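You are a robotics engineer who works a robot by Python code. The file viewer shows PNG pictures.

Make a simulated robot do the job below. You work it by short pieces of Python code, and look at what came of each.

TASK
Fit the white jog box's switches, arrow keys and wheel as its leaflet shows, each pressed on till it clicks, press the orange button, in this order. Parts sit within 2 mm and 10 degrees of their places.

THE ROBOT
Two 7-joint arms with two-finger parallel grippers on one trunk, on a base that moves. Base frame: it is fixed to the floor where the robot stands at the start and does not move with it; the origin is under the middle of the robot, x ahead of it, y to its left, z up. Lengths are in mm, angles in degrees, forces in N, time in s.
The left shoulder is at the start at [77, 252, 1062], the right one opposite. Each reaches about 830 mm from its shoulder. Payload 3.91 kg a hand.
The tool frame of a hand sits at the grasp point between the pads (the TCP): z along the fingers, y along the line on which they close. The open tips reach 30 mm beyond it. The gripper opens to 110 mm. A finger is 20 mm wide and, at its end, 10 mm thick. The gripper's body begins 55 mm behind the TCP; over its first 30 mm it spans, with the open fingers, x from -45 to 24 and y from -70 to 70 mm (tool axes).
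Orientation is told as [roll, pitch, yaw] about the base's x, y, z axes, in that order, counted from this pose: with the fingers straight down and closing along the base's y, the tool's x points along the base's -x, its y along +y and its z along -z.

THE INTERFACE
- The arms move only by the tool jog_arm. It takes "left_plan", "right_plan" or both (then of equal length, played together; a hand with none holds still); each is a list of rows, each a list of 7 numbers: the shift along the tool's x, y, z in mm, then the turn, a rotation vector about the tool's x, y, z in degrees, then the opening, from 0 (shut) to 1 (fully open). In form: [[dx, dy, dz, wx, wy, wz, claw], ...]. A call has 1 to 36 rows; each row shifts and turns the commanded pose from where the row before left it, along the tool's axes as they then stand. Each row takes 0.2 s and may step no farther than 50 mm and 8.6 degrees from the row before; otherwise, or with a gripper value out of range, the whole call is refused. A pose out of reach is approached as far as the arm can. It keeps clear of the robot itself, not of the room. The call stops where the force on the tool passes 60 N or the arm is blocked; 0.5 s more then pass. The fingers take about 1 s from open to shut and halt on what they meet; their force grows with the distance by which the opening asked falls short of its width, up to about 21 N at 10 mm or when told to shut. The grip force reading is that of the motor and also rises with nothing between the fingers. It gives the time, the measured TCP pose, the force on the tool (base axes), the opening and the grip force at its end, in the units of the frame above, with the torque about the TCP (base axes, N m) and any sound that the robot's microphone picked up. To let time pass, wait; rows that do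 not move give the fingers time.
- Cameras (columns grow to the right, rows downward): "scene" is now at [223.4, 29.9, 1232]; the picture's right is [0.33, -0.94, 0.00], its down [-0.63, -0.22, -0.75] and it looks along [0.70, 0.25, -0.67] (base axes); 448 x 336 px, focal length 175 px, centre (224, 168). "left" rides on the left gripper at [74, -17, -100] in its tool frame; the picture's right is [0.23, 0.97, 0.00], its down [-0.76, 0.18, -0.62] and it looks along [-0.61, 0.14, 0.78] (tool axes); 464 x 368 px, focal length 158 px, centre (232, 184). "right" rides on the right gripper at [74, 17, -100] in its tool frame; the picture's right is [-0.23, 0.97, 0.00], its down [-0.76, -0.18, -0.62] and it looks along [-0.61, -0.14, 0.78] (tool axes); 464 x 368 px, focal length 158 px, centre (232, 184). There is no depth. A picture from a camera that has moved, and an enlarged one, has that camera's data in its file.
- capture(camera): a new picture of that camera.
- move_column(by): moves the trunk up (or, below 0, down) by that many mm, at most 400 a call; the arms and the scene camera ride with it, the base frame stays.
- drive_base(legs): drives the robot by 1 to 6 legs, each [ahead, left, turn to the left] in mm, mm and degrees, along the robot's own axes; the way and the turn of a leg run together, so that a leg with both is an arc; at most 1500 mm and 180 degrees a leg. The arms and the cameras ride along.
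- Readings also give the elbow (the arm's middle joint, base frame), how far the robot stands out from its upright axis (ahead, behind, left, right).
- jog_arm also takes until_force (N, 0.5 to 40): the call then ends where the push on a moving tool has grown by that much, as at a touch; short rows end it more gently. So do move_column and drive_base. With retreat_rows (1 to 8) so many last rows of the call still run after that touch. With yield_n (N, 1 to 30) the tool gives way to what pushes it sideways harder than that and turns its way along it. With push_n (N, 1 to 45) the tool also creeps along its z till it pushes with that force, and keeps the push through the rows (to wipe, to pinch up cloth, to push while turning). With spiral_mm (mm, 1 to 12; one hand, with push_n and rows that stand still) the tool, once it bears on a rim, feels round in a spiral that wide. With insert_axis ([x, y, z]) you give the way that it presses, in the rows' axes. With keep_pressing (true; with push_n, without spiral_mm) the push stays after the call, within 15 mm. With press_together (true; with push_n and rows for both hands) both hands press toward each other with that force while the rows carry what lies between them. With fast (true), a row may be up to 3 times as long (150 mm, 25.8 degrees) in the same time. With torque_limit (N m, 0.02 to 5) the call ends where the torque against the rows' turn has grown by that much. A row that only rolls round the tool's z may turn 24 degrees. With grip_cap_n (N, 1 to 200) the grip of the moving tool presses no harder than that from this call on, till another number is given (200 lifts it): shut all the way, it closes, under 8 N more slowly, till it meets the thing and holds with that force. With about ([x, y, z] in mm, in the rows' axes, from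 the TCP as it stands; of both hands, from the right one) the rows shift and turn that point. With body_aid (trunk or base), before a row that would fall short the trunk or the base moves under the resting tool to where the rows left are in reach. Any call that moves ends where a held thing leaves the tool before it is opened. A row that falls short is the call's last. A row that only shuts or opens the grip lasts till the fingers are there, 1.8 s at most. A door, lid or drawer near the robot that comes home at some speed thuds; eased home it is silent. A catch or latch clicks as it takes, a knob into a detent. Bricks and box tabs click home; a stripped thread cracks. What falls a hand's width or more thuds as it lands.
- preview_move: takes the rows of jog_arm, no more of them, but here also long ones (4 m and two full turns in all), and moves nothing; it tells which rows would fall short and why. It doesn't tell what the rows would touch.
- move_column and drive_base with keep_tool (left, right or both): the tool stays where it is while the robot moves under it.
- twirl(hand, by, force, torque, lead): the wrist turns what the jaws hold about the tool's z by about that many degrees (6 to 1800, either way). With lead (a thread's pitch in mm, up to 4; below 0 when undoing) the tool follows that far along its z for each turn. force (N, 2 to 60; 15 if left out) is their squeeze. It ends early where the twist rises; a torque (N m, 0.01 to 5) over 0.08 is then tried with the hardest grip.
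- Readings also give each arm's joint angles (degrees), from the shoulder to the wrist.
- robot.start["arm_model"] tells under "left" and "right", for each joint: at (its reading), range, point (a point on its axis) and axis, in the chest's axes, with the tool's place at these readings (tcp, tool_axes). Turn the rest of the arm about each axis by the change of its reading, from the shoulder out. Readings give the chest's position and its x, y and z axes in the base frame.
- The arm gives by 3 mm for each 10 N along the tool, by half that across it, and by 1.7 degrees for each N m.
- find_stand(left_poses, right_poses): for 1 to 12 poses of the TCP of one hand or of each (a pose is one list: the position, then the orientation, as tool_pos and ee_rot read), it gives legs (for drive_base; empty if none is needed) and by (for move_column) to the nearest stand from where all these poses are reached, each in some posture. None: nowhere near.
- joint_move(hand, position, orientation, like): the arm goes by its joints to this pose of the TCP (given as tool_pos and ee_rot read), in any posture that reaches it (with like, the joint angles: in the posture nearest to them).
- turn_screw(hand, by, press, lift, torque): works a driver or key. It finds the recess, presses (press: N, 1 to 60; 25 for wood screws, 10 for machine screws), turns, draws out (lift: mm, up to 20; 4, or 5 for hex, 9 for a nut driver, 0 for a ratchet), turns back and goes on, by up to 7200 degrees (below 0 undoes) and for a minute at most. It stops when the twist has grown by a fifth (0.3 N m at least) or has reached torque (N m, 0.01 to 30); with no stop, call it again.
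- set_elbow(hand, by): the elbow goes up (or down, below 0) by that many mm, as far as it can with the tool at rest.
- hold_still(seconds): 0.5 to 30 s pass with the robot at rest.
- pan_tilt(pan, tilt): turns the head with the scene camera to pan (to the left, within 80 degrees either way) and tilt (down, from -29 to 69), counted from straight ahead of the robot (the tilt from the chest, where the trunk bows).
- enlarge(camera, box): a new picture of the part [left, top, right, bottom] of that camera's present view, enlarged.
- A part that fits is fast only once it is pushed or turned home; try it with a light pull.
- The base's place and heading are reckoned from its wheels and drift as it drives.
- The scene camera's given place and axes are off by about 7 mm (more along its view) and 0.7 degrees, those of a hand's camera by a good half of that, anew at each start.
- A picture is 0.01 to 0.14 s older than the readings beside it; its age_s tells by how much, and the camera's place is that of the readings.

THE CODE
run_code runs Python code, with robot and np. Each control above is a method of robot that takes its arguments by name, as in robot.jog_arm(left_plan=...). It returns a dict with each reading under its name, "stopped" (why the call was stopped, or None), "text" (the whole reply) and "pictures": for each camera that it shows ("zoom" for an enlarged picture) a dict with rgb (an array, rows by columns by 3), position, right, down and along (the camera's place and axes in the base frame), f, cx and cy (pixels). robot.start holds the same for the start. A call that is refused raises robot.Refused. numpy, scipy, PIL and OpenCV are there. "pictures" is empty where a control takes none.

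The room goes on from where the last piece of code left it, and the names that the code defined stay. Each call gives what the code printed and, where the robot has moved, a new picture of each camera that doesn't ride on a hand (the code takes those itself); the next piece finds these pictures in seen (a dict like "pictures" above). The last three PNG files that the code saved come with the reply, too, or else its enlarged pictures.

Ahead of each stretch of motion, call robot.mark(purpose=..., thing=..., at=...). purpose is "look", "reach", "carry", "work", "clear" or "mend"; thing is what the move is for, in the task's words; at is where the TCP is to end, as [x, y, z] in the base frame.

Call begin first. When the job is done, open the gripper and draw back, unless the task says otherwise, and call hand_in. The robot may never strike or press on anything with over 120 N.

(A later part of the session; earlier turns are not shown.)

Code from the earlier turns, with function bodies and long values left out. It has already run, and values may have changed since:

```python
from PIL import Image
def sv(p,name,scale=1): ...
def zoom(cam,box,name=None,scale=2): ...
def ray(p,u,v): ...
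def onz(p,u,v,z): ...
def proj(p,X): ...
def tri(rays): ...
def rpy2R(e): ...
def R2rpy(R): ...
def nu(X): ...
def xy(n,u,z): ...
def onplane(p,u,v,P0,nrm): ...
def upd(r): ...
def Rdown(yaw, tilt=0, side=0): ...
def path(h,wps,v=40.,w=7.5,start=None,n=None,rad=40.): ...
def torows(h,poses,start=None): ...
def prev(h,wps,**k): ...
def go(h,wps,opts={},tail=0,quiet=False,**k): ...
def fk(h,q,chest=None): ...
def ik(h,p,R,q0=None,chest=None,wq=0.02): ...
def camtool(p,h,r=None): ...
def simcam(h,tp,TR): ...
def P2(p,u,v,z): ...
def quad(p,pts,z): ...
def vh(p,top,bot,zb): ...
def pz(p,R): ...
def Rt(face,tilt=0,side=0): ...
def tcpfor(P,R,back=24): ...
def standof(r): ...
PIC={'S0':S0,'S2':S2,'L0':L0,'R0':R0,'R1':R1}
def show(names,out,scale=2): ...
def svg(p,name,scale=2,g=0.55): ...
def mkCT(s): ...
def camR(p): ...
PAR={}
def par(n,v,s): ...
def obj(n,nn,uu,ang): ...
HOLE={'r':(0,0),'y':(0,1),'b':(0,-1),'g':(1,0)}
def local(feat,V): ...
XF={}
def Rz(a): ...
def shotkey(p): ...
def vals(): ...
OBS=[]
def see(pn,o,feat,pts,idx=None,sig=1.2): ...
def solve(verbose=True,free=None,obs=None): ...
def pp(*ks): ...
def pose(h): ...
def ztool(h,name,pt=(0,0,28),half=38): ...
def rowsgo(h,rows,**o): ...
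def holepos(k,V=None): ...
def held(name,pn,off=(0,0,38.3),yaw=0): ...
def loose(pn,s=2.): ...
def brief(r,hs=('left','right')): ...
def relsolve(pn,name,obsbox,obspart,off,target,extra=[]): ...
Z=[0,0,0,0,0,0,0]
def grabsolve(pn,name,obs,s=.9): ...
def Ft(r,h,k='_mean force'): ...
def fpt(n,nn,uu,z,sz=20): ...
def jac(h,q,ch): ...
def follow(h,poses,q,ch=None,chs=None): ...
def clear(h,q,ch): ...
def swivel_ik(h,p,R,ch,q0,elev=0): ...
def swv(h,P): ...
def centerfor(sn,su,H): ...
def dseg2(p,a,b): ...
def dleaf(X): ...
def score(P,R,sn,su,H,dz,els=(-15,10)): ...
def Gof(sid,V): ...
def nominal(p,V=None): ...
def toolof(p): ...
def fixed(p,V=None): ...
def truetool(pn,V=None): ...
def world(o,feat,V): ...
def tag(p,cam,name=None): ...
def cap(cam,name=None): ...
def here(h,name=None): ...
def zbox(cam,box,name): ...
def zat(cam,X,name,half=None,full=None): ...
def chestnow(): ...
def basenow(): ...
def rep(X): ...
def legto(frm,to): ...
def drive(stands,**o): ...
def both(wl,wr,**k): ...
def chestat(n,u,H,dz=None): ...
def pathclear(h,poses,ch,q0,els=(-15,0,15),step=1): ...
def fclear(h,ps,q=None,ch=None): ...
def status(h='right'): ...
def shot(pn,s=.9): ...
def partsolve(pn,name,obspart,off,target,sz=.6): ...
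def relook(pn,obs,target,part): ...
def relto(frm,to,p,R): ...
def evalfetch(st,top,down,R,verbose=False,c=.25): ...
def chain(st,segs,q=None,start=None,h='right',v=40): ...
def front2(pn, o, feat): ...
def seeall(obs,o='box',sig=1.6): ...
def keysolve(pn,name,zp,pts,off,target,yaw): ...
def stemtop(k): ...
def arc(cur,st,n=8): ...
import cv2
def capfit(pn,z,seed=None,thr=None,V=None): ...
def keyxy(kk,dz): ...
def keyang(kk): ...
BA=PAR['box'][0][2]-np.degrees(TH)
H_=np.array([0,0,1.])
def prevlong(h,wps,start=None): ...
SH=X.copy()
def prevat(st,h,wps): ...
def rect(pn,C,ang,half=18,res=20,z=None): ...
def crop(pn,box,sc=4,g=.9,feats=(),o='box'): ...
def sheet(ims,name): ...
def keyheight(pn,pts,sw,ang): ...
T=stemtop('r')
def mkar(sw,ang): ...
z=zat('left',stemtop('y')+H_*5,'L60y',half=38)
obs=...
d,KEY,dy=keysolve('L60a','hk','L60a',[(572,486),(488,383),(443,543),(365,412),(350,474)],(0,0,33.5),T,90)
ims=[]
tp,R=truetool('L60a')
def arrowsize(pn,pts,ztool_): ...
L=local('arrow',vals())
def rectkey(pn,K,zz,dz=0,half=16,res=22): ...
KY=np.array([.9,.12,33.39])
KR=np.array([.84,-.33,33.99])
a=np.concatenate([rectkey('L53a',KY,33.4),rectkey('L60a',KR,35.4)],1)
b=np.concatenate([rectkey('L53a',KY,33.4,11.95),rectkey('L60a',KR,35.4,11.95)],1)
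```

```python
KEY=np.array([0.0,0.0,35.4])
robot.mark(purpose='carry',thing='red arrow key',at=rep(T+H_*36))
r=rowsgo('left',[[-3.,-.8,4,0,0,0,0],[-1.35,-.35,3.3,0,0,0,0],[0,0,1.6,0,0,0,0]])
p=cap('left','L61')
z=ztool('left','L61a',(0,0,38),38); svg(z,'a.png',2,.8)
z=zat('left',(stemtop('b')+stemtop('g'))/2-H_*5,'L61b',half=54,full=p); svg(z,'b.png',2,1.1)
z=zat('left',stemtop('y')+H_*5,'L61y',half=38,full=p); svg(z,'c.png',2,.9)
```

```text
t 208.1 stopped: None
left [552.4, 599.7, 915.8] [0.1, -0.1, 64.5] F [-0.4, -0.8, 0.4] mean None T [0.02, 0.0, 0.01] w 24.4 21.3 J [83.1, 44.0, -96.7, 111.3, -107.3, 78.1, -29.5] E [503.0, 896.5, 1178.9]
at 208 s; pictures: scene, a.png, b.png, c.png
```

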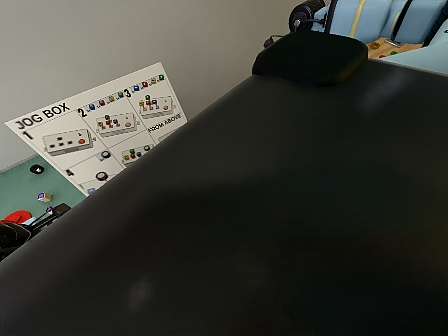

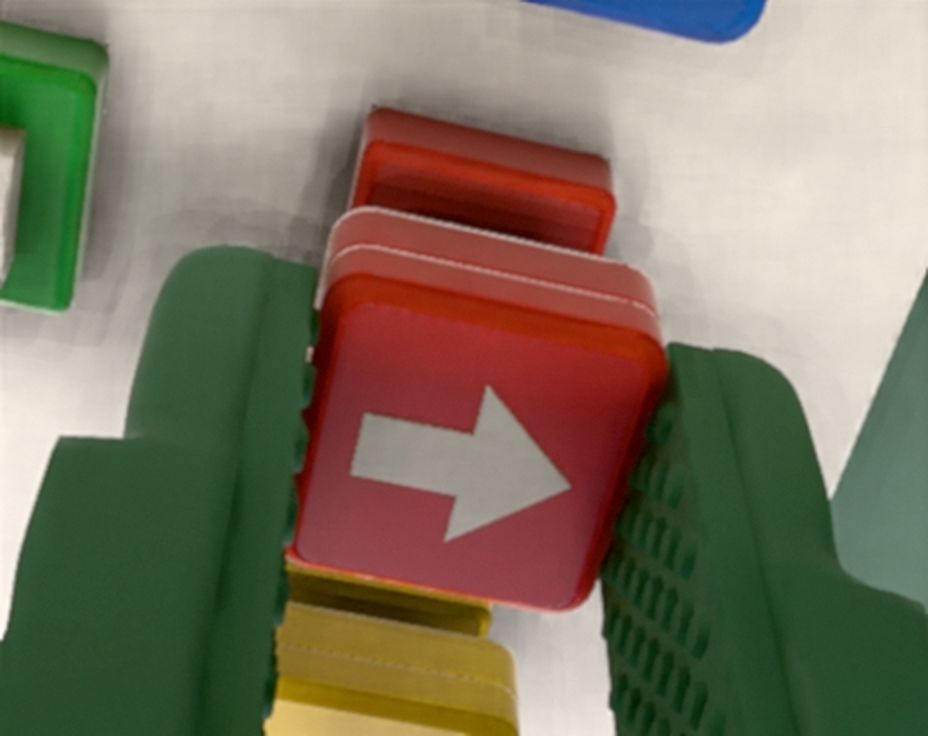

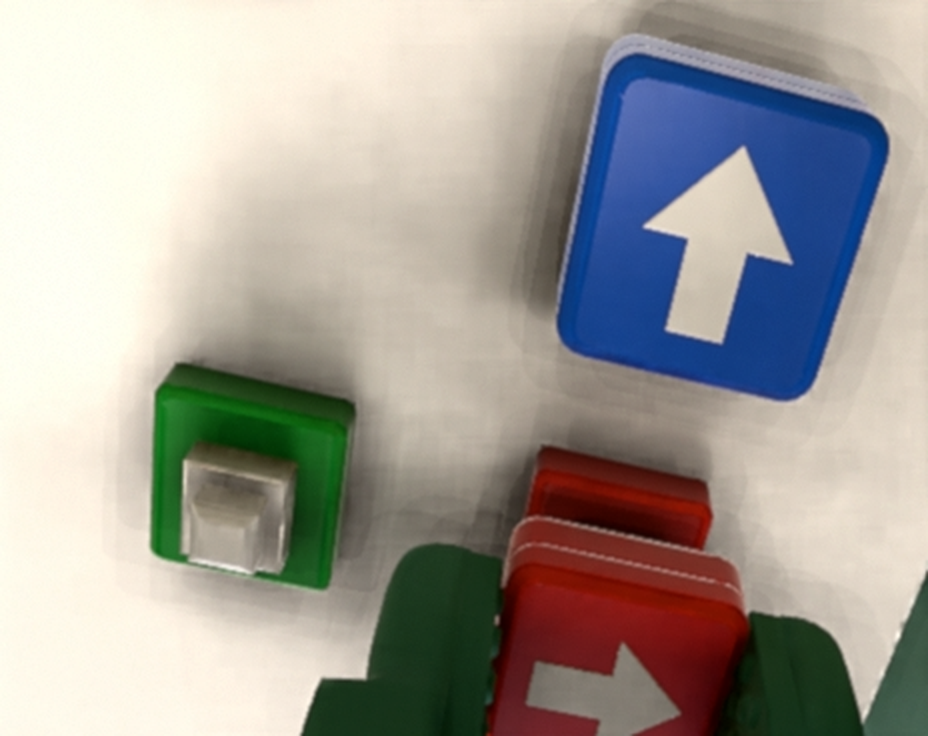

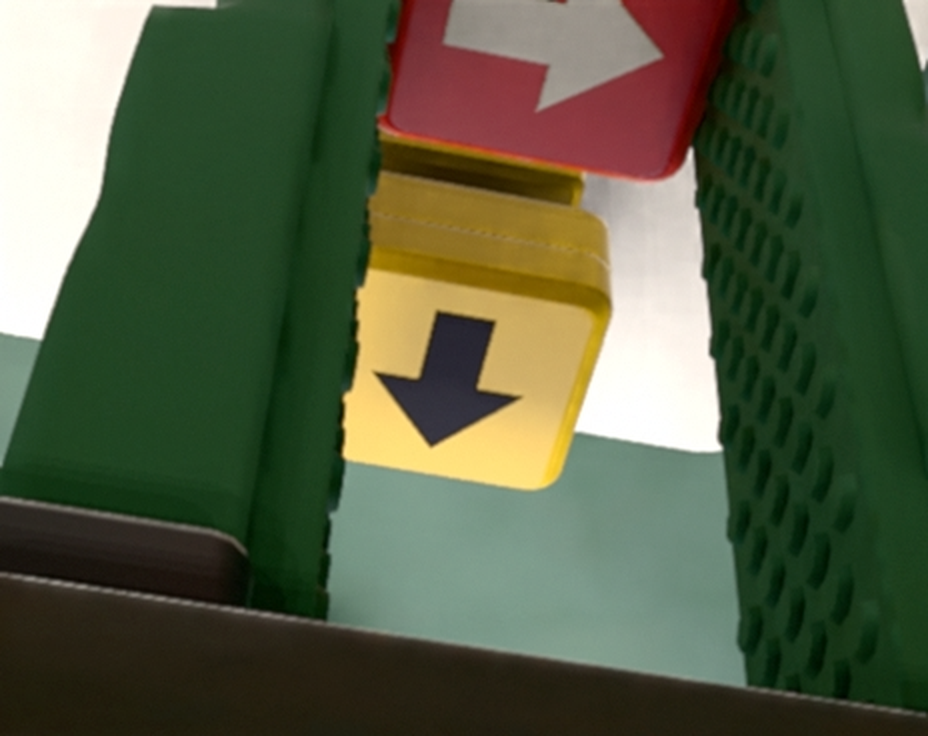

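```python
obs=[('L61b','arb',[(744,144),(642,228),(794,265),(665,330),(722,344)]),('L61b','colg',[(184,459),(289,481),(281,575)]),('L61b','cbg',[(196,442),(298,462)]),('L61b','holeg',[(178,362),(355,401)]),('L61a','holer',[(374,104),(610,157)]),('L61y','ary',[(432,447),(372,372),(522,396),(436,311),(495,321)])]
d=relook('L61a',obs,T,KEY); print(PAR[shotkey(PIC['L61a'])][0])
sheet([crop('L61a',(330,80,650,240),4,.7,['holer','cbr'])],'b.png')
```

```text
res px: [('L61b', 'arb', 1.9), ('L61b', 'colg', 1.1), ('L61b', 'cbg', 0.6), ('L61b', 'holeg', 0.7), ('L61a', 'holer', 0.7), ('L61y', 'ary', 1.7)]
target-part (tool) [ 1.41 -0.2   0.8 ] yaw vs box -0.025890245716936988
[ 1.29 -0.66 -2.31 -0.08  0.04 -0.1 ]
at 208 s; pictures: b.png
```

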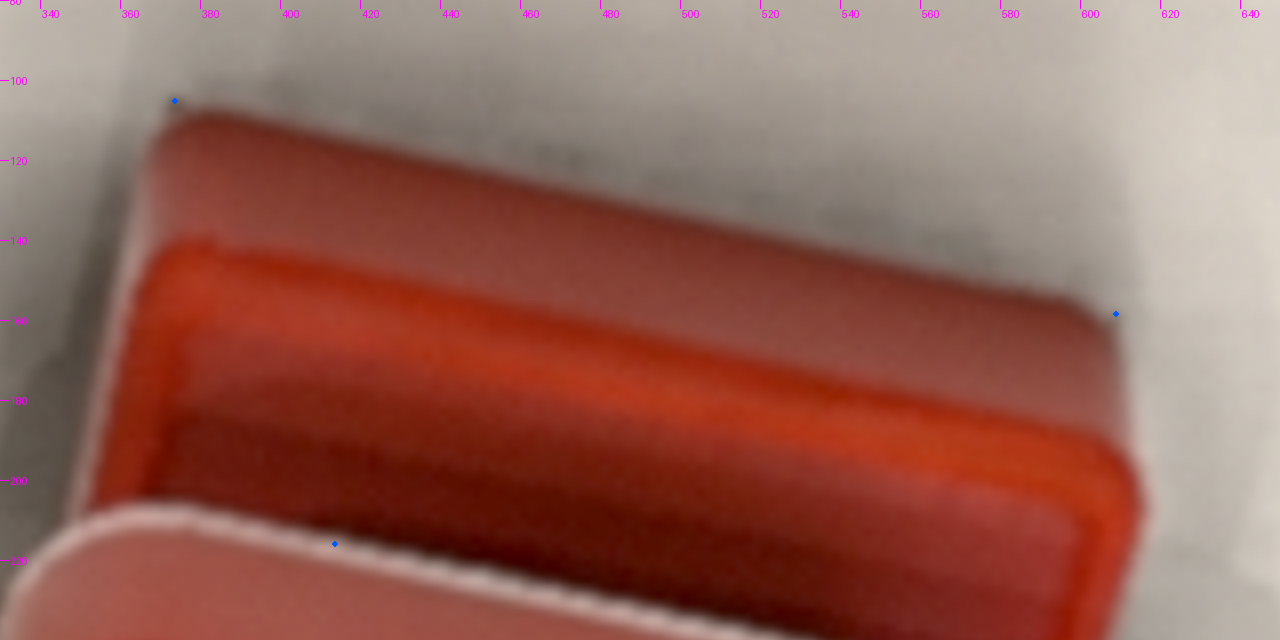

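```python
robot.mark(purpose='work',thing='red arrow key',at=rep(T+H_*25))
r=rowsgo('left',[[1.35,-.2,.3,0,0,0,0],[0,0,1.0,0,0,0,0],Z,Z]); print('tool F',Ft(r,'left'),r.get('heard'))
p=cap('left','L62')
z=ztool('left','L62a',(0,0,38),38); svg(z,'a.png',2,.8)
z=zat('left',(stemtop('b')+stemtop('g'))/2-H_*5,'L62b',half=54,full=p); svg(z,'b.png',2,1.1)
```

```text
t 209.0 stopped: None
left [552.5, 597.8, 917.9] [0.0, -0.1, 64.5] F [0.4, 0.5, 0.0] mean [0.07, 0.75, 0.09] T [-0.02, 0.01, -0.01] w 24.4 20.3 J [83.1, 43.8, -96.7, 111.3, -107.3, 78.1, -29.3] E [500.4, 893.9, 1179.4]
tool F [-0.71  0.26 -0.09] None
at 209 s; pictures: scene, a.png, b.png
```

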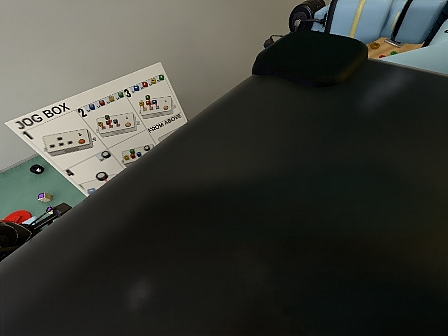

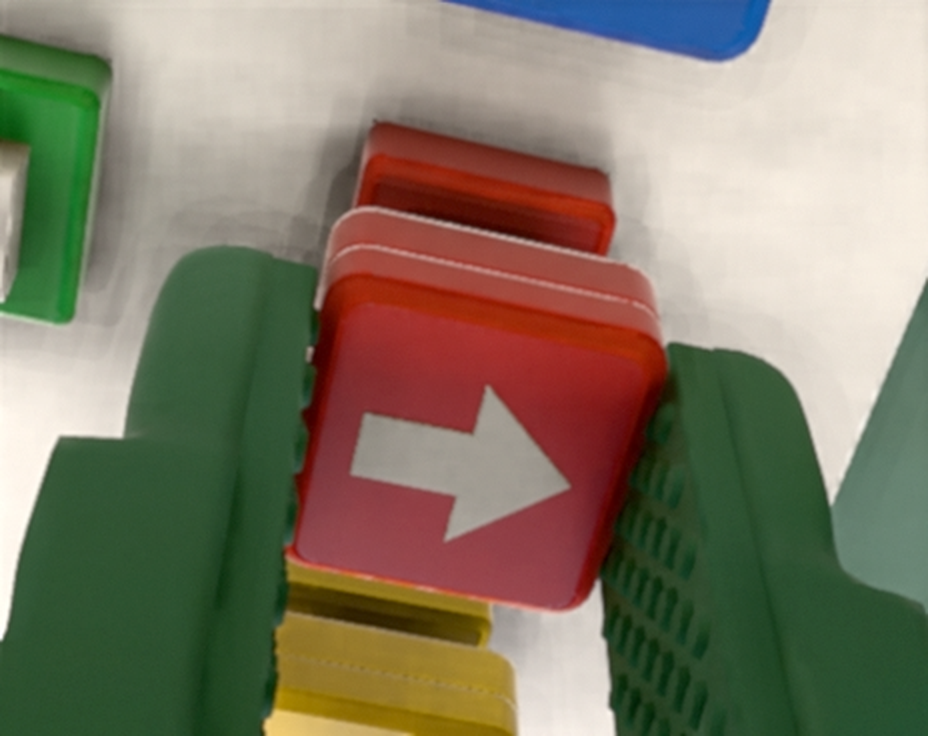

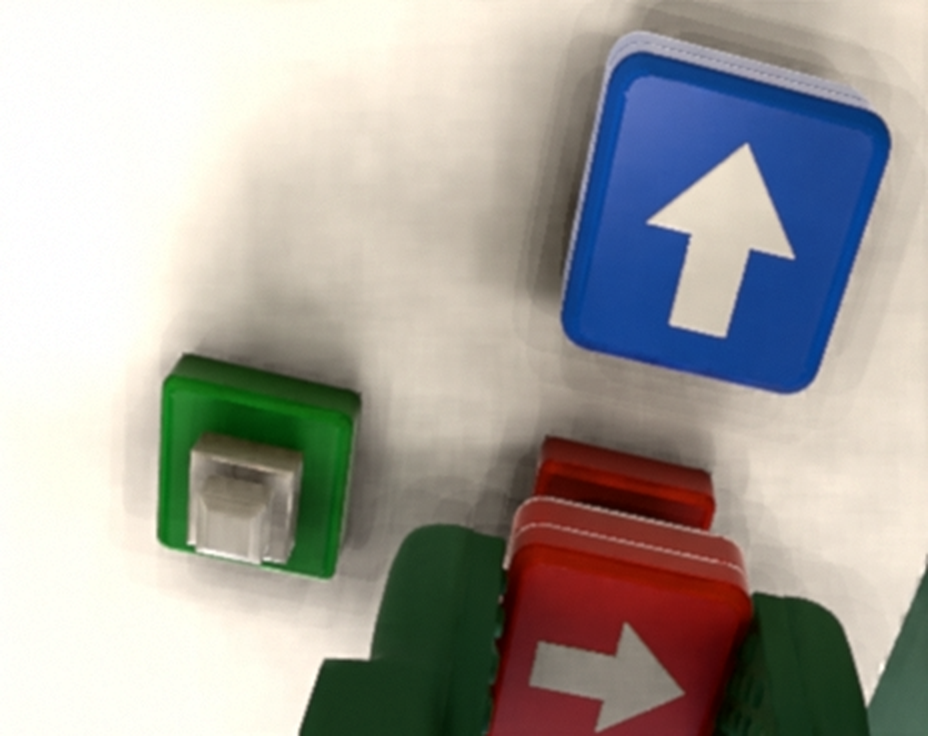

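```python
obs=[('L62b','arb',[(748,141),(646,223),(797,260),(669,324),(726,338)]),('L62b','colg',[(192,450),(295,471),(287,563)]),('L62b','cbg',[(204,432),(304,453)]),('L62b','holeg',[(185,352),(361,391)]),('L62a','holer',[(376,119),(610,172)])]
d=relook('L62a',obs,T,KEY); print(PAR[shotkey(PIC['L62a'])][0])
```

```text
res px: [('L62b', 'arb', 1.7), ('L62b', 'colg', 1.3), ('L62b', 'cbg', 0.4), ('L62b', 'holeg', 1.0), ('L62a', 'holer', 0.4)]
target-part (tool) [0.12 0.19 1.23] yaw vs box 0.0427940655098098
[ 0.64 -0.11 -1.67 -0.08  0.05 -0.11]
at 209 s; pictures: none, as the robot has not moved
```

```python
r=rowsgo('left',[[.1,.15,1.5,0,0,0,0],[0,0,1.6,0,0,0,0],[0,0,1.5,0,0,0,0],Z,Z,Z]); print('tool F',Ft(r,'left'),r.get('heard'))
z=ztool('left','L63a',(0,0,38),38); svg(z,'a.png',2,.8)
```

```text
t 210.3 stopped: None
left [552.3, 598.9, 913.0] [0.1, 0.0, 64.5] F [-1.2, -0.6, -0.2] mean [-0.94, -0.21, 0.26] T [-0.03, 0.01, 0.02] w 24.4 21.6 J [82.6, 43.7, -96.8, 110.7, -107.7, 77.6, -29.6] E [504.1, 895.1, 1176.3]
tool F [ 0.59  0.76 -0.26] None
at 210 s; pictures: scene, a.png
```

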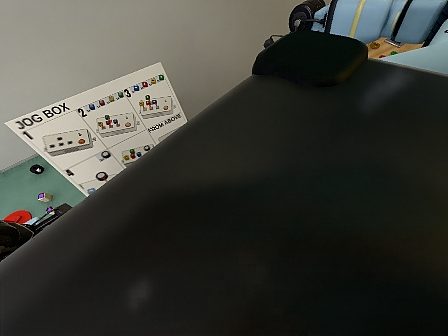

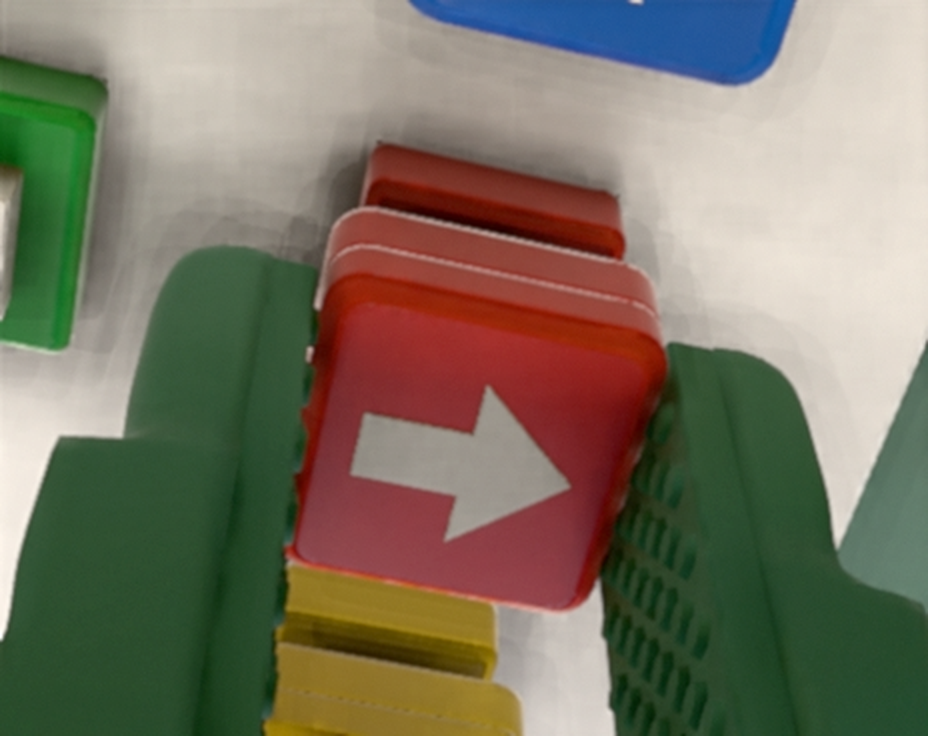

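```python
r=rowsgo('left',[[.15,.15,1.5,0,0,0,0],[.1,.08,1.8,0,0,0,0],[.1,.07,1.8,0,0,0,0],[.1,.05,1.5,0,0,0,0],Z,Z,Z]); print('tool F',Ft(r,'left'),r.get('heard'))
z=ztool('left','L64a',(0,0,38),38); svg(z,'a.png',2,.8)
```

```text
t 211.8 stopped: None
left [551.9, 597.3, 908.6] [0.1, 0.0, 64.5] F [-1.7, -0.8, 4.1] mean [-1.65, 0.25, 3.5] T [-0.01, 0.04, -0.01] w 24.4 20.8 J [82.1, 43.4, -97.0, 110.4, -108.2, 77.3, -29.5] E [501.3, 893.2, 1176.0]
  >> heard: snap
tool F [ 0.48  1.6  -3.5 ] snap
at 212 s; pictures: scene, a.png
```

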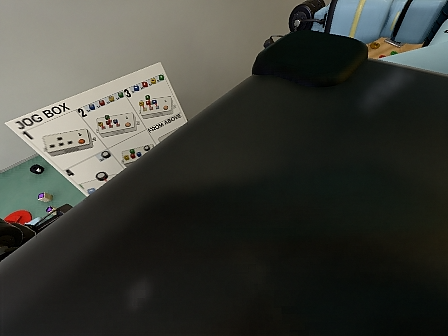

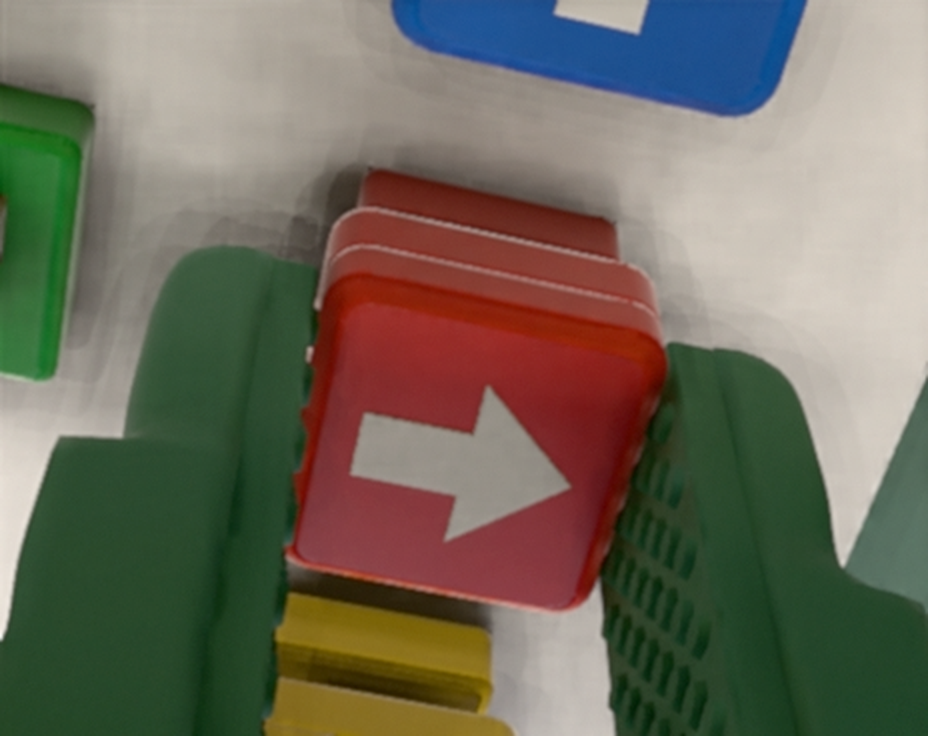

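```python
robot.mark(purpose='clear',thing='red arrow key',at=rep(T+H_*70))
r=rowsgo('left',[[.1,.35,0,0,0,0,0],[0,0,0,0,0,0,.32]]); print('tool F',Ft(r,'left','_contact_force'),r.get('heard'))
p=cap('left','L65')
z=ztool('left','L65a',(0,0,34),38); svg(z,'a.png',2,.8)
z=zat('left',(stemtop('b')+stemtop('g'))/2-H_*5,'L65b',half=58,full=p); svg(z,'b.png',2,1.1)
```

```text
t 212.5 stopped: None
left [552.4, 597.1, 905.6] [0.1, -0.1, 64.6] F [-0.5, 1.1, 1.0] mean None T [-0.01, -0.01, 0.0] w 35.3 0.0 J [82.0, 43.4, -97.1, 110.3, -108.4, 77.1, -29.5] E [504.1, 889.9, 1171.3]
tool F [-0.78  0.93 -1.  ] None
at 213 s; pictures: scene, a.png, b.png
```

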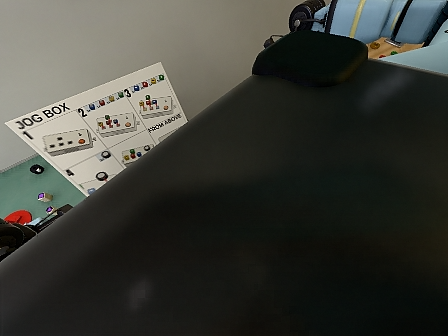

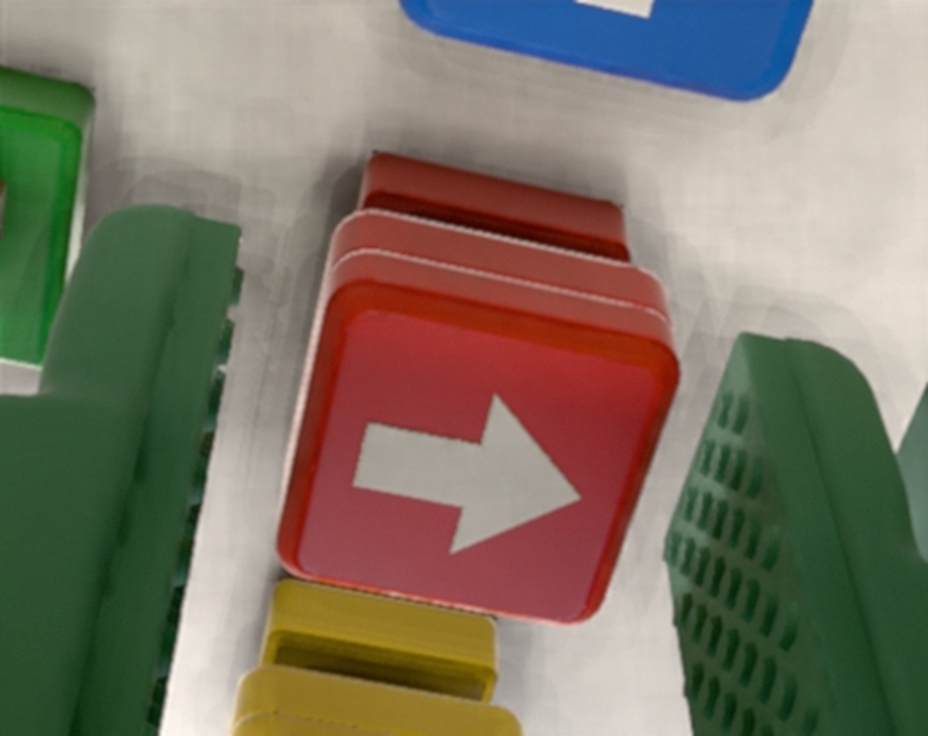

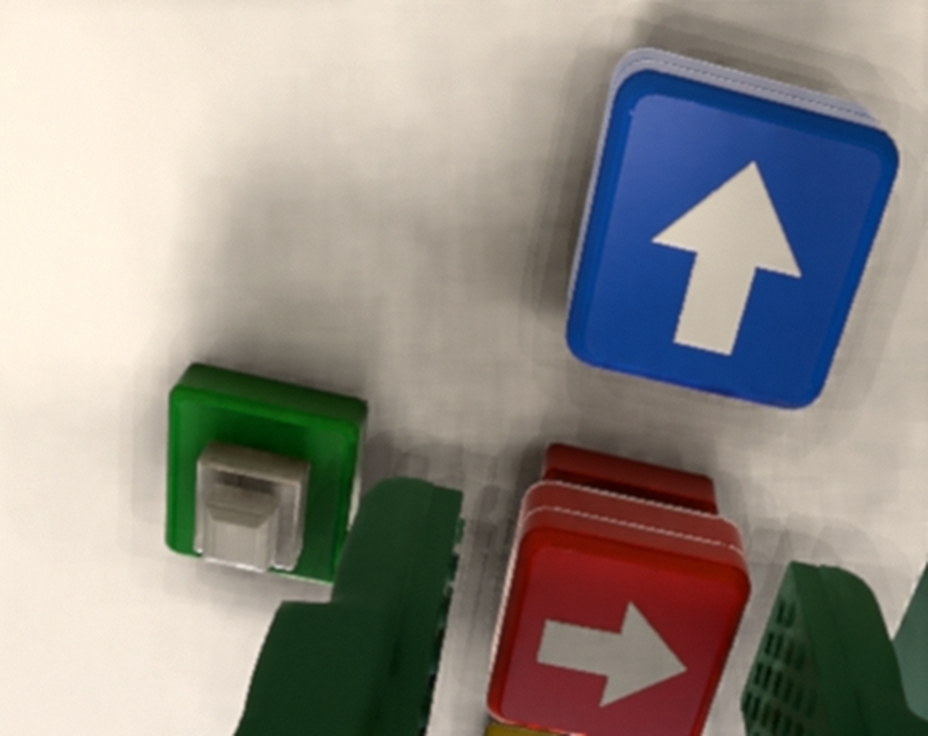

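```python
obs=[('L65b','arb',[(754,159),(651,240),(803,277),(674,341),(731,356)]),('L65b','colg',[(198,460),(301,482),(293,571)]),('L65b','cbg',[(211,441),(311,461)]),('L65b','holeg',[(193,362),(368,401)]),('L65a','holer',[(375,150),(624,205)])]
d=relook('L65a',obs,T,KEY)
keyheight('L65a',[(582,496),(496,393),(450,555),(368,422),(353,485)],'r',180)
cur=basenow(); tpL,RL=pose('left')
def seqs(m=0):
    g=lambda dz: keyxy('gkey',dz)+xy(0,-m,0)-xy(0,0,0)
    sL=[(g(100),Rt(142)),(g(32.5),Rt(142)),(g(110),Rt(130)),((g(120)+stemtop('g')+H_*70)/2,Rt(70)),(stemtop('g')+H_*70,Rt(0)),(stemtop('g')+H_*27,Rt(0))]
    s=SH+xy(0,m,0)-xy(0,0,0)
    sR=[(xy(150,0,990),Rt(-90)),(xy(140,250,970),Rt(-50)),(s+H_*70,Rt(-20)),(s+H_*20,Rt(-20))]
    return sL,sR
def prevat2(st,h,wps):
    tp,R=pose(h); pre=[(tp+H_*60,R,.3)] if h=='left' else []
    rows=torows(h,pre+[relto(cur,st,a,b)+(.3,) for a,b in wps]); r=robot.preview_move(**{h+'_plan':rows}); t=r['text']
    import re
    m=re.search(r'short by ([\d.]+)',t); return 'ok' if 'every row' in t else (m.group(1) if m else t[:60])
for st in [(-222,215,10),(-240,215,10),(-250,210,12),(-240,200,15),(-220,200,15),(-200,205,12),(-260,205,12),(-220,185,20),(-240,225,5),(-220,230,5)]:
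    print(st,'leg',round(np.hypot(st[0]-56,st[1]-40)),[(m,prevat2(st,'left',seqs(m)[0]),prevat2(st,'right',seqs(m)[1])) for m in (0,15)])
```

```text
res px: [('L65b', 'arb', 1.2), ('L65b', 'colg', 0.9), ('L65b', 'cbg', 0.6), ('L65b', 'holeg', 0.3), ('L65a', 'holer', 0.7)]
target-part (tool) [  0.28   0.52 -10.48] yaw vs box 0.04737739403137198
r key base above plate 16.1 turn 0.3 res 2.8 mean [ 1.5 -0. ]
(-222, 215, 10) leg 328 [(0, 'ok', '64.0'), (15, '6.0', '82.0')]
(-240, 215, 10) leg 344 [(0, 'ok', '76.0'), (15, '6.0', '93.0')]
(-250, 210, 12) leg 350 [(0, '29.0', '64.0'), (15, '13.0', '82.0')]
(-240, 200, 15) leg 336 [(0, '68.0', '55.0'), (15, '16.0', '71.0')]
(-220, 200, 15) leg 319 [(0, '26.0', '56.0'), (15, '15.0', '74.0')]
(-200, 205, 12) leg 305 [(0, 'ok', '44.0'), (15, '4.0', '62.0')]
(-260, 205, 12) leg 356 [(0, '7.0', '69.0'), (15, '8.0', '85.0')]
(-220, 185, 20) leg 312 [(0, '7.0', '38.0'), (15, '22.0', '55.0')]
(-240, 225, 5) leg 349 [(0, 'ok', '88.0'), (15, 'ok', '105.0')]
(-220, 230, 5) leg 335 [(0, 'ok', '69.0'), (15, '14.0', '85.0')]
at 213 s; pictures: scene
```

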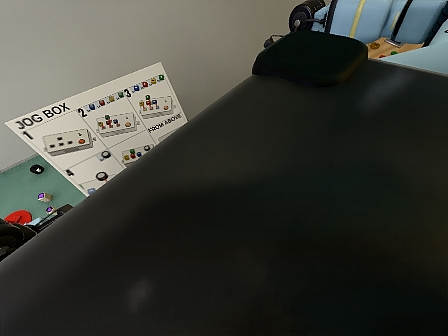

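```python
K_=(-230,212,0); cur=basenow()
fg=keyang('gkey'); tg=keyxy('gkey',32.5)
print(prevat2(K_,'left',seqs(0)[0]),prevat2(K_,'left',seqs(20)[0]))
p0,R0=relto(cur,K_,tg+H_*28,Rt(fg)); print(nu(p0))
tp,R=pose('left')
W=[(tp+H_*55,R,.33),(xy(90,260,945),Rt(fg-2),.36),(p0,R0,.36)]
ps=path('left',W,v=40); print([nu(a[0]).round(0).tolist() for a in ps]); q=fclear('left',ps)
rr=prev('left',W,v=40)
if 'every row' in rr['text']:
    robot.mark(purpose='reach',thing='green arrow key',at=rep(tg))
    r=go('left',W,v=40)
    if not r['stopped']:
        r=drive([K_]); status('left')
    p=cap('left','L66'); svg(p,'a.png',2,.7)
    z=zat('left',keyxy('gkey',10),'L66k',half=38,full=p); svg(z,'b.png',2,.8)
```

```text
ok ok
[ 78.25 196.08 880.39]
[[129.0, 521.0, 915.0], [128.0, 519.0, 947.0], [124.0, 491.0, 957.0], [118.0, 451.0, 955.0], [113.0, 412.0, 953.0], [107.0, 372.0, 951.0], [101.0, 333.0, 949.0], [95.0, 293.0, 947.0], [89.0, 258.0, 936.0], [84.0, 228.0, 912.0], [80.0, 204.0, 889.0], [78.0, 196.0, 880.0]]
leaf [144, 156, 159, 161, 165, 168, 171, 175, 173, 162, 152, 149] tip 
wall [423, 423, 426, 430, 431, 428, 426, 426, 426, 428, 431, 432] rail 
end [  72.   -6.  -96.   89. -117.   87.   60.] [  42.  501. 1101.] err 0.2 swivel -17
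12 rows: every row is in reach
t 215.5 stopped: None
left [363.4, 325.4, 884.3] [0.0, 0.1, 125.4] F [-0.1, -0.2, -0.4] mean None T [0.0, -0.02, 0.0] w 39.4 0.1 J [71.6, -6.6, -95.9, 89.1, -117.3, 87.3, 59.5] E [461.6, 616.7, 1100.1]
legs [[-10.0, -56.0, -10.0]] -> [-225.5  210.6    0.3] None None
TCP [ 57.2  87.  880.6] face 141.8 leaf 170 cam wall 457 cam elbow [  70.  395. 1099.] swivel -17
at 217 s; pictures: scene, a.png, b.png
```

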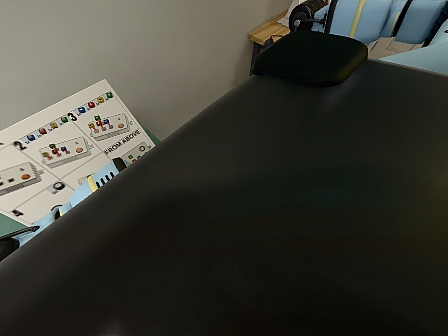

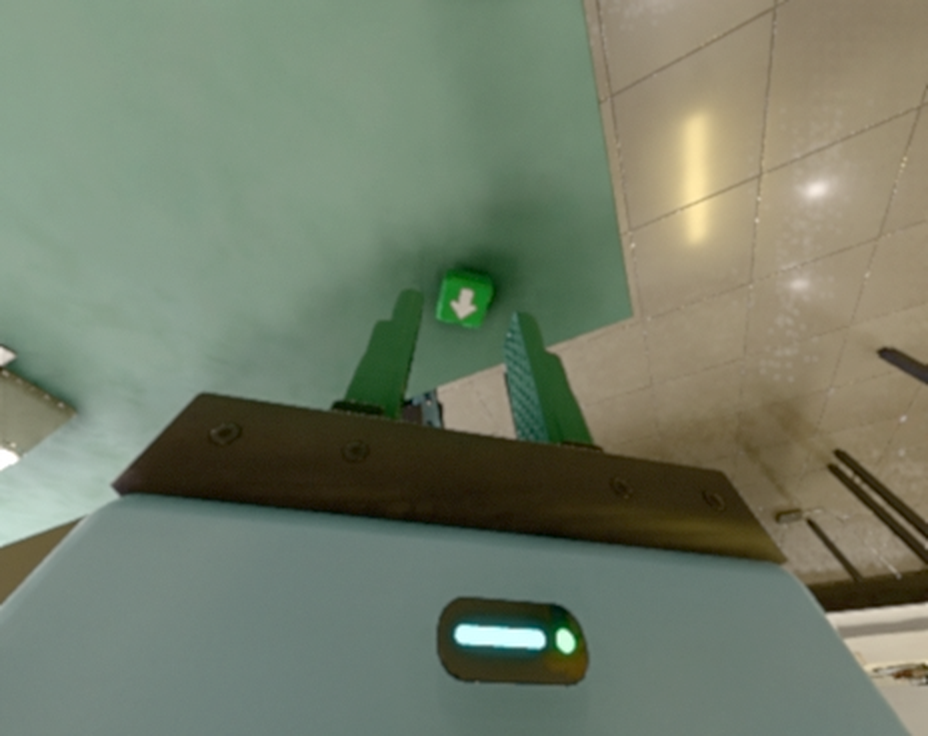

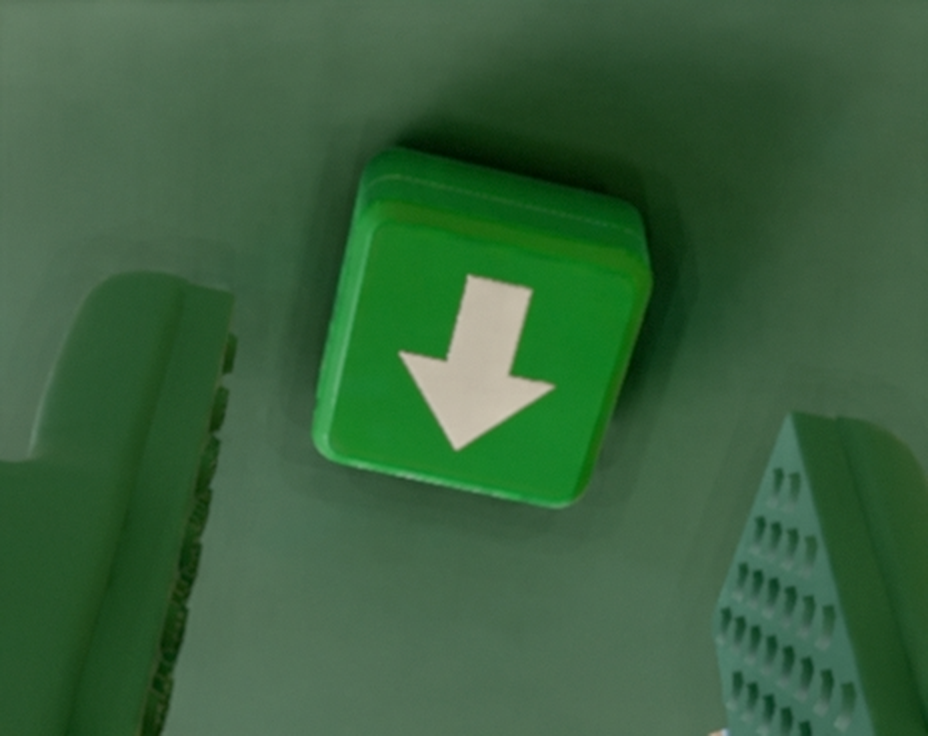

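```python
pts=[(457,452),(398,351),(556,385),(468,274),(531,289)]
k=shotkey(PIC['L66k']); shot('L66k',.9); see('L66k','gkey','arrow',pts)
solve(True,free=[k,'d_G7'],obs=[o for o in OBS if shotkey(PIC[o[0]])==k]); print(PAR['d_G7'][0],PAR['d_G7'][1],PAR[k][0],np.round(basenow(),1))
tp,R=truetool('L66k'); d=R.T@(keyxy('gkey',0)-tp); print(d,(PAR['gkey'][0][2]-R2rpy(R)[2]))
for zz in (d[2]-1,d[2],d[2]+1): print(round(zz,1),arrowsize('L66k',pts,zz))
print(arrowsize('L58k',[(537,411),(459,315),(420,466),(347,340),(334,400)],52.3))
```

```text
res px: [('L66k', 'arrow', 0.8)]
[-1.21  3.48 -0.3  -1.41] [-2.6   1.84 -0.12 -2.07] [-0.01  0.34 -0.42 -0.01 -0.   -0.  ] [-224.9  212.7    0.1]
[-2.03 -0.29 61.92] 0.05514042522389673
60.9 (np.float64(7.553616073787171), array([-0.  , -0.4 , 48.97]))
61.9 (np.float64(7.605085716470966), array([-0.49, -0.29, 49.97]))
62.9 (np.float64(7.656555359154727), array([-0.97, -0.17, 50.97]))
(np.float64(7.645632641886675), array([-1.64, -3.24, 40.35]))
at 217 s; pictures: none, as the robot has not moved
```

```python
robot.mark(purpose='reach',thing='green arrow key',at=rep(tg))
r=rowsgo('left',[[-1.2,-.2,10,0,0,0,.35],[-.9,-.1,11.5,0,0,0,.33],[-.2,0,6.3,0,0,0,.3],[0,0,2.5,0,0,0,.29],[0,0,0,0,0,0,0]])
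z=ztool('left','L67k',(0,0,24),38); svg(z,'a.png',2,.8)
```

```text
t 219.2 stopped: None
left [298.5, 242.6, 854.8] [-0.1, 0.2, 115.9] F [0.2, -1.0, -0.7] mean None T [-0.03, -0.01, 0.03] w 24.3 21.2 J [69.2, -6.5, -98.2, 86.5, -119.4, 84.3, 58.3] E [440.1, 516.3, 1090.0]
at 219 s; pictures: scene, a.png
```

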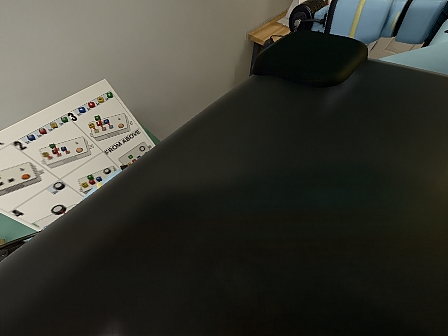

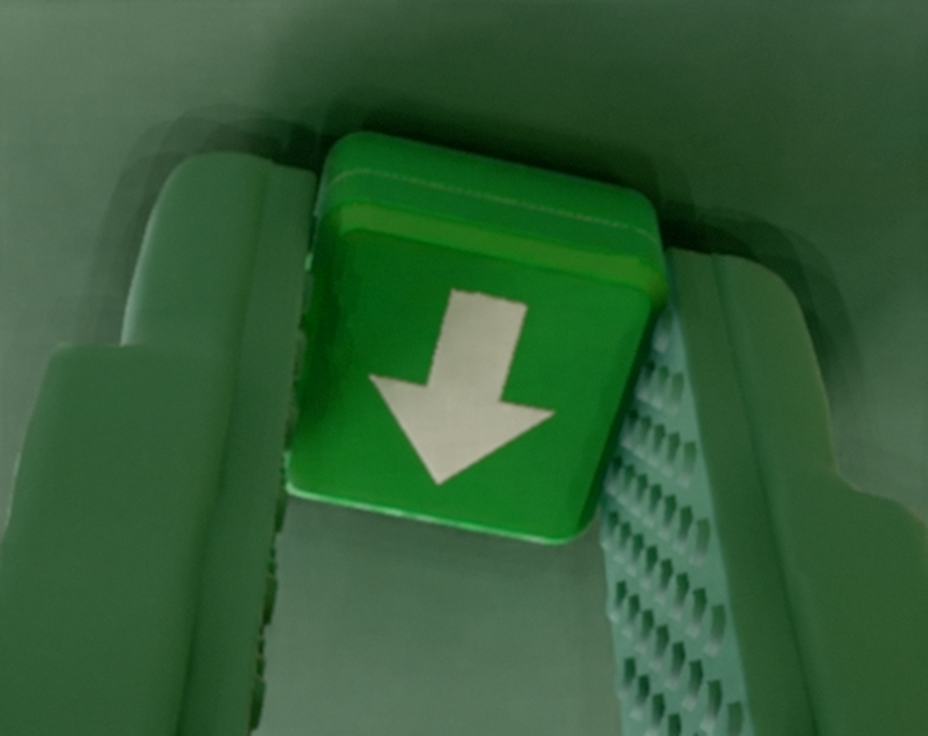

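```python
tp,R=pose('left')
T=stemtop('g'); fp=BA
D=lambda n,u,z=0: xy(n,u,z)-xy(0,0,0)
W=[(tp+H_*25,Rt(fg),0),(tp+D(12,50,88),Rt(fg-18),0),(T+D(-3,-12,72),Rt(fp+3),0),(T+H_*44,Rt(fp),0)]
ps=path('left',W,v=40); print([nu(a[0]).round(0).tolist() for a in ps]); fclear('left',ps)
rr=prev('left',W,v=40)
if 'every row' in rr['text']:
    robot.mark(purpose='carry',thing='green arrow key',at=rep(T+H_*27))
    r=go('left',W,v=40)
    p=cap('left','L68'); svg(p,'c.png',2,.8)
    z=ztool('left','L68a',(0,0,38),38); svg(z,'a.png',2,.9)
    z=zat('left',stemtop('r')+H_*5,'L68b',half=78,full=p); svg(z,'b.png',2,1.1)
```

```text
[[56.0, 90.0, 861.0], [57.0, 96.0, 884.0], [62.0, 117.0, 910.0], [67.0, 138.0, 932.0], [73.0, 160.0, 940.0], [79.0, 183.0, 941.0], [85.0, 206.0, 942.0], [92.0, 229.0, 943.0], [98.0, 252.0, 943.0], [104.0, 275.0, 944.0], [110.0, 298.0, 945.0], [117.0, 320.0, 946.0], [123.0, 343.0, 947.0], [129.0, 366.0, 947.0], [135.0, 389.0, 948.0], [141.0, 412.0, 949.0], [148.0, 435.0, 950.0], [154.0, 458.0, 950.0], [160.0, 480.0, 951.0], [166.0, 503.0, 951.0], [169.0, 515.0, 933.0], [170.0, 519.0, 924.0]]
leaf [162, 173, 187, 191, 190, 185, 180, 175, 170, 165, 160, 156, 151, 147, 142, 137, 133, 128, 124, 122, 115, 112] tip 
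wall [459, 459, 460, 456, 452, 452, 448, 445, 442, 440, 437, 431, 426, 422, 418, 416, 414, 411, 405, 399, 396, 395] wrist 
end [  91.   59. -105.  110. -102.   71. -126.] [ -25.  734. 1219.] err 0.1 swivel 11
22 rows: every row is in reach
t 224.1 stopped: None
left [588.5, 578.9, 924.4] [0.0, -0.1, -25.1] F [0.5, 0.3, 0.1] mean None T [0.01, -0.01, -0.03] w 24.3 21.5 J [90.1, 59.2, -103.5, 110.1, -102.1, 71.9, -126.1] E [501.3, 855.8, 1215.7]
at 224 s; pictures: scene, c.png, a.png, b.png
```

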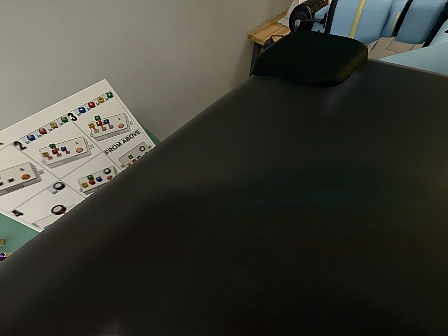

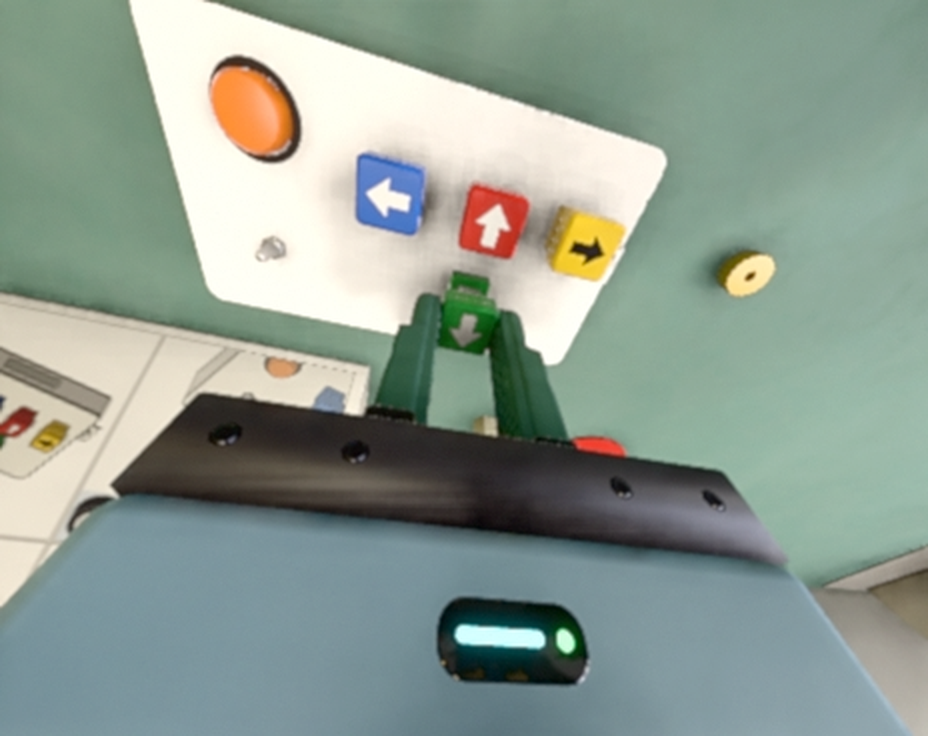

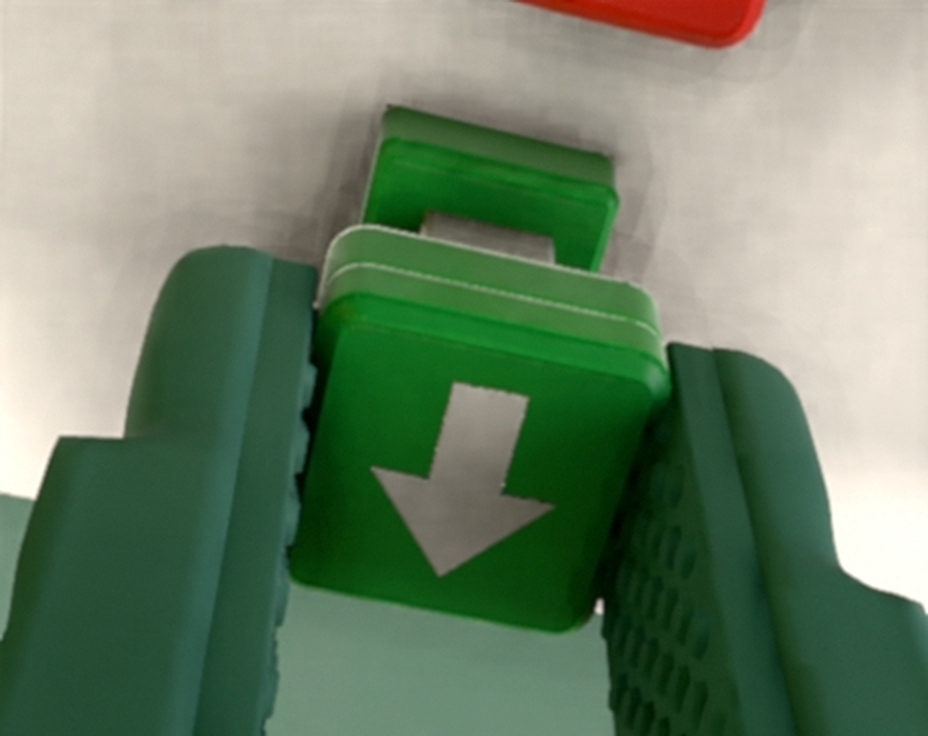

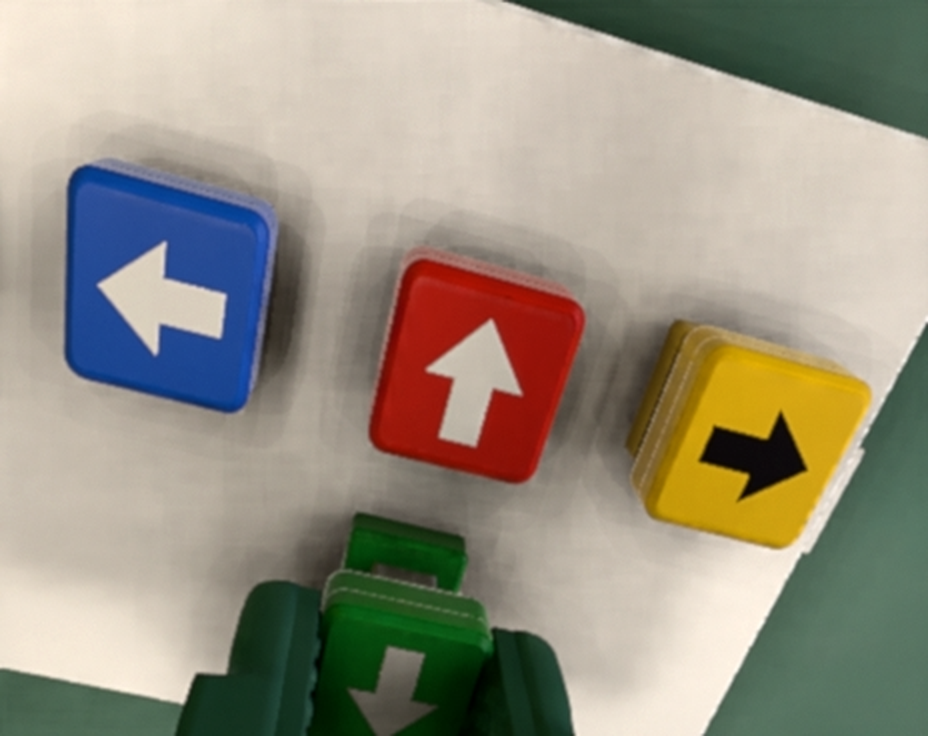

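```python
obs=[('L68b','arb',[(96,286),(166,240),(157,357),(227,294),(222,339)]),('L68b','arr',[(492,317),(425,371),(524,397),(438,438),(475,447)]),('L68b','ary',[(809,469),(781,410),(736,502),(714,425),(699,461)]),('L68a','holeg',[(388,102),(614,155)]),('L68a','cbg',[(428,210),(553,237)])]
d=relook('L68a',obs,T,np.array([0,0,34.])); print(PAR[shotkey(PIC['L68a'])][0])
pts=[(440,578),(369,465),(556,507),(453,382),(529,396)]
d,KG,dy=keysolve('L68a','hk','L68a',pts,(0,0,34),T,0)
for zz in (33,34,35): print(zz,arrowsize('L68a',pts,zz))
print('red at 35.4',arrowsize('L60a',[(572,486),(488,383),(443,543),(365,412),(350,474)],35.4))
a=np.concatenate([rectkey('L68a',KG,34.2),rectkey('L60a',KR,35.4)],1); Image.fromarray(a).save('a.png')
a=np.concatenate([rectkey('L68a',KG,34.2,11.95),rectkey('L60a',KR,35.4,11.95)],1); Image.fromarray(a[:350]).save('c.png')
sheet([crop('L68a',(340,80,660,280),4,.7,['holeg','cbg'])],'b.png')
```

```text
res px: [('L68b', 'arb', 0.7), ('L68b', 'arr', 1.6), ('L68b', 'ary', 2.0), ('L68a', 'holeg', 1.0), ('L68a', 'cbg', 0.6)]
target-part (tool) [-1.38  1.43 10.44] yaw vs box 0.3077522321936712
[-1.33 -0.89 -1.77 -0.06  0.05 -0.1 ]
res px: [('L68a', 'arrow', 1.1)]
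tool [583.72 579.01 924.62] [  0.01  -0.15 -25.4 ] key base in tool [-0.71  0.17 33.89] arrow in box frame 0.17362454579997433 tilt [ 0.17 -0.06] 
 target-part (tool axes) [-0.67  1.26 10.55]
33 (np.float64(7.684207234236148), array([ 1.25,  0.02, 21.05]))
34 (np.float64(7.748871276990956), array([ 0.66,  0.17, 22.05]))
35 (np.float64(7.813535319745707), array([ 0.08,  0.31, 23.05]))
red at 35.4 (np.float64(7.599622669329285), array([-0.03, -1.56, 23.45]))
L68a [-0.89  0.22 34.2 ]
L60a [ 0.01 -0.13 35.4 ]
L68a [-0.89  0.22 34.2 ]
L60a [ 0.01 -0.13 35.4 ]
at 224 s; pictures: a.png, c.png, b.png
```

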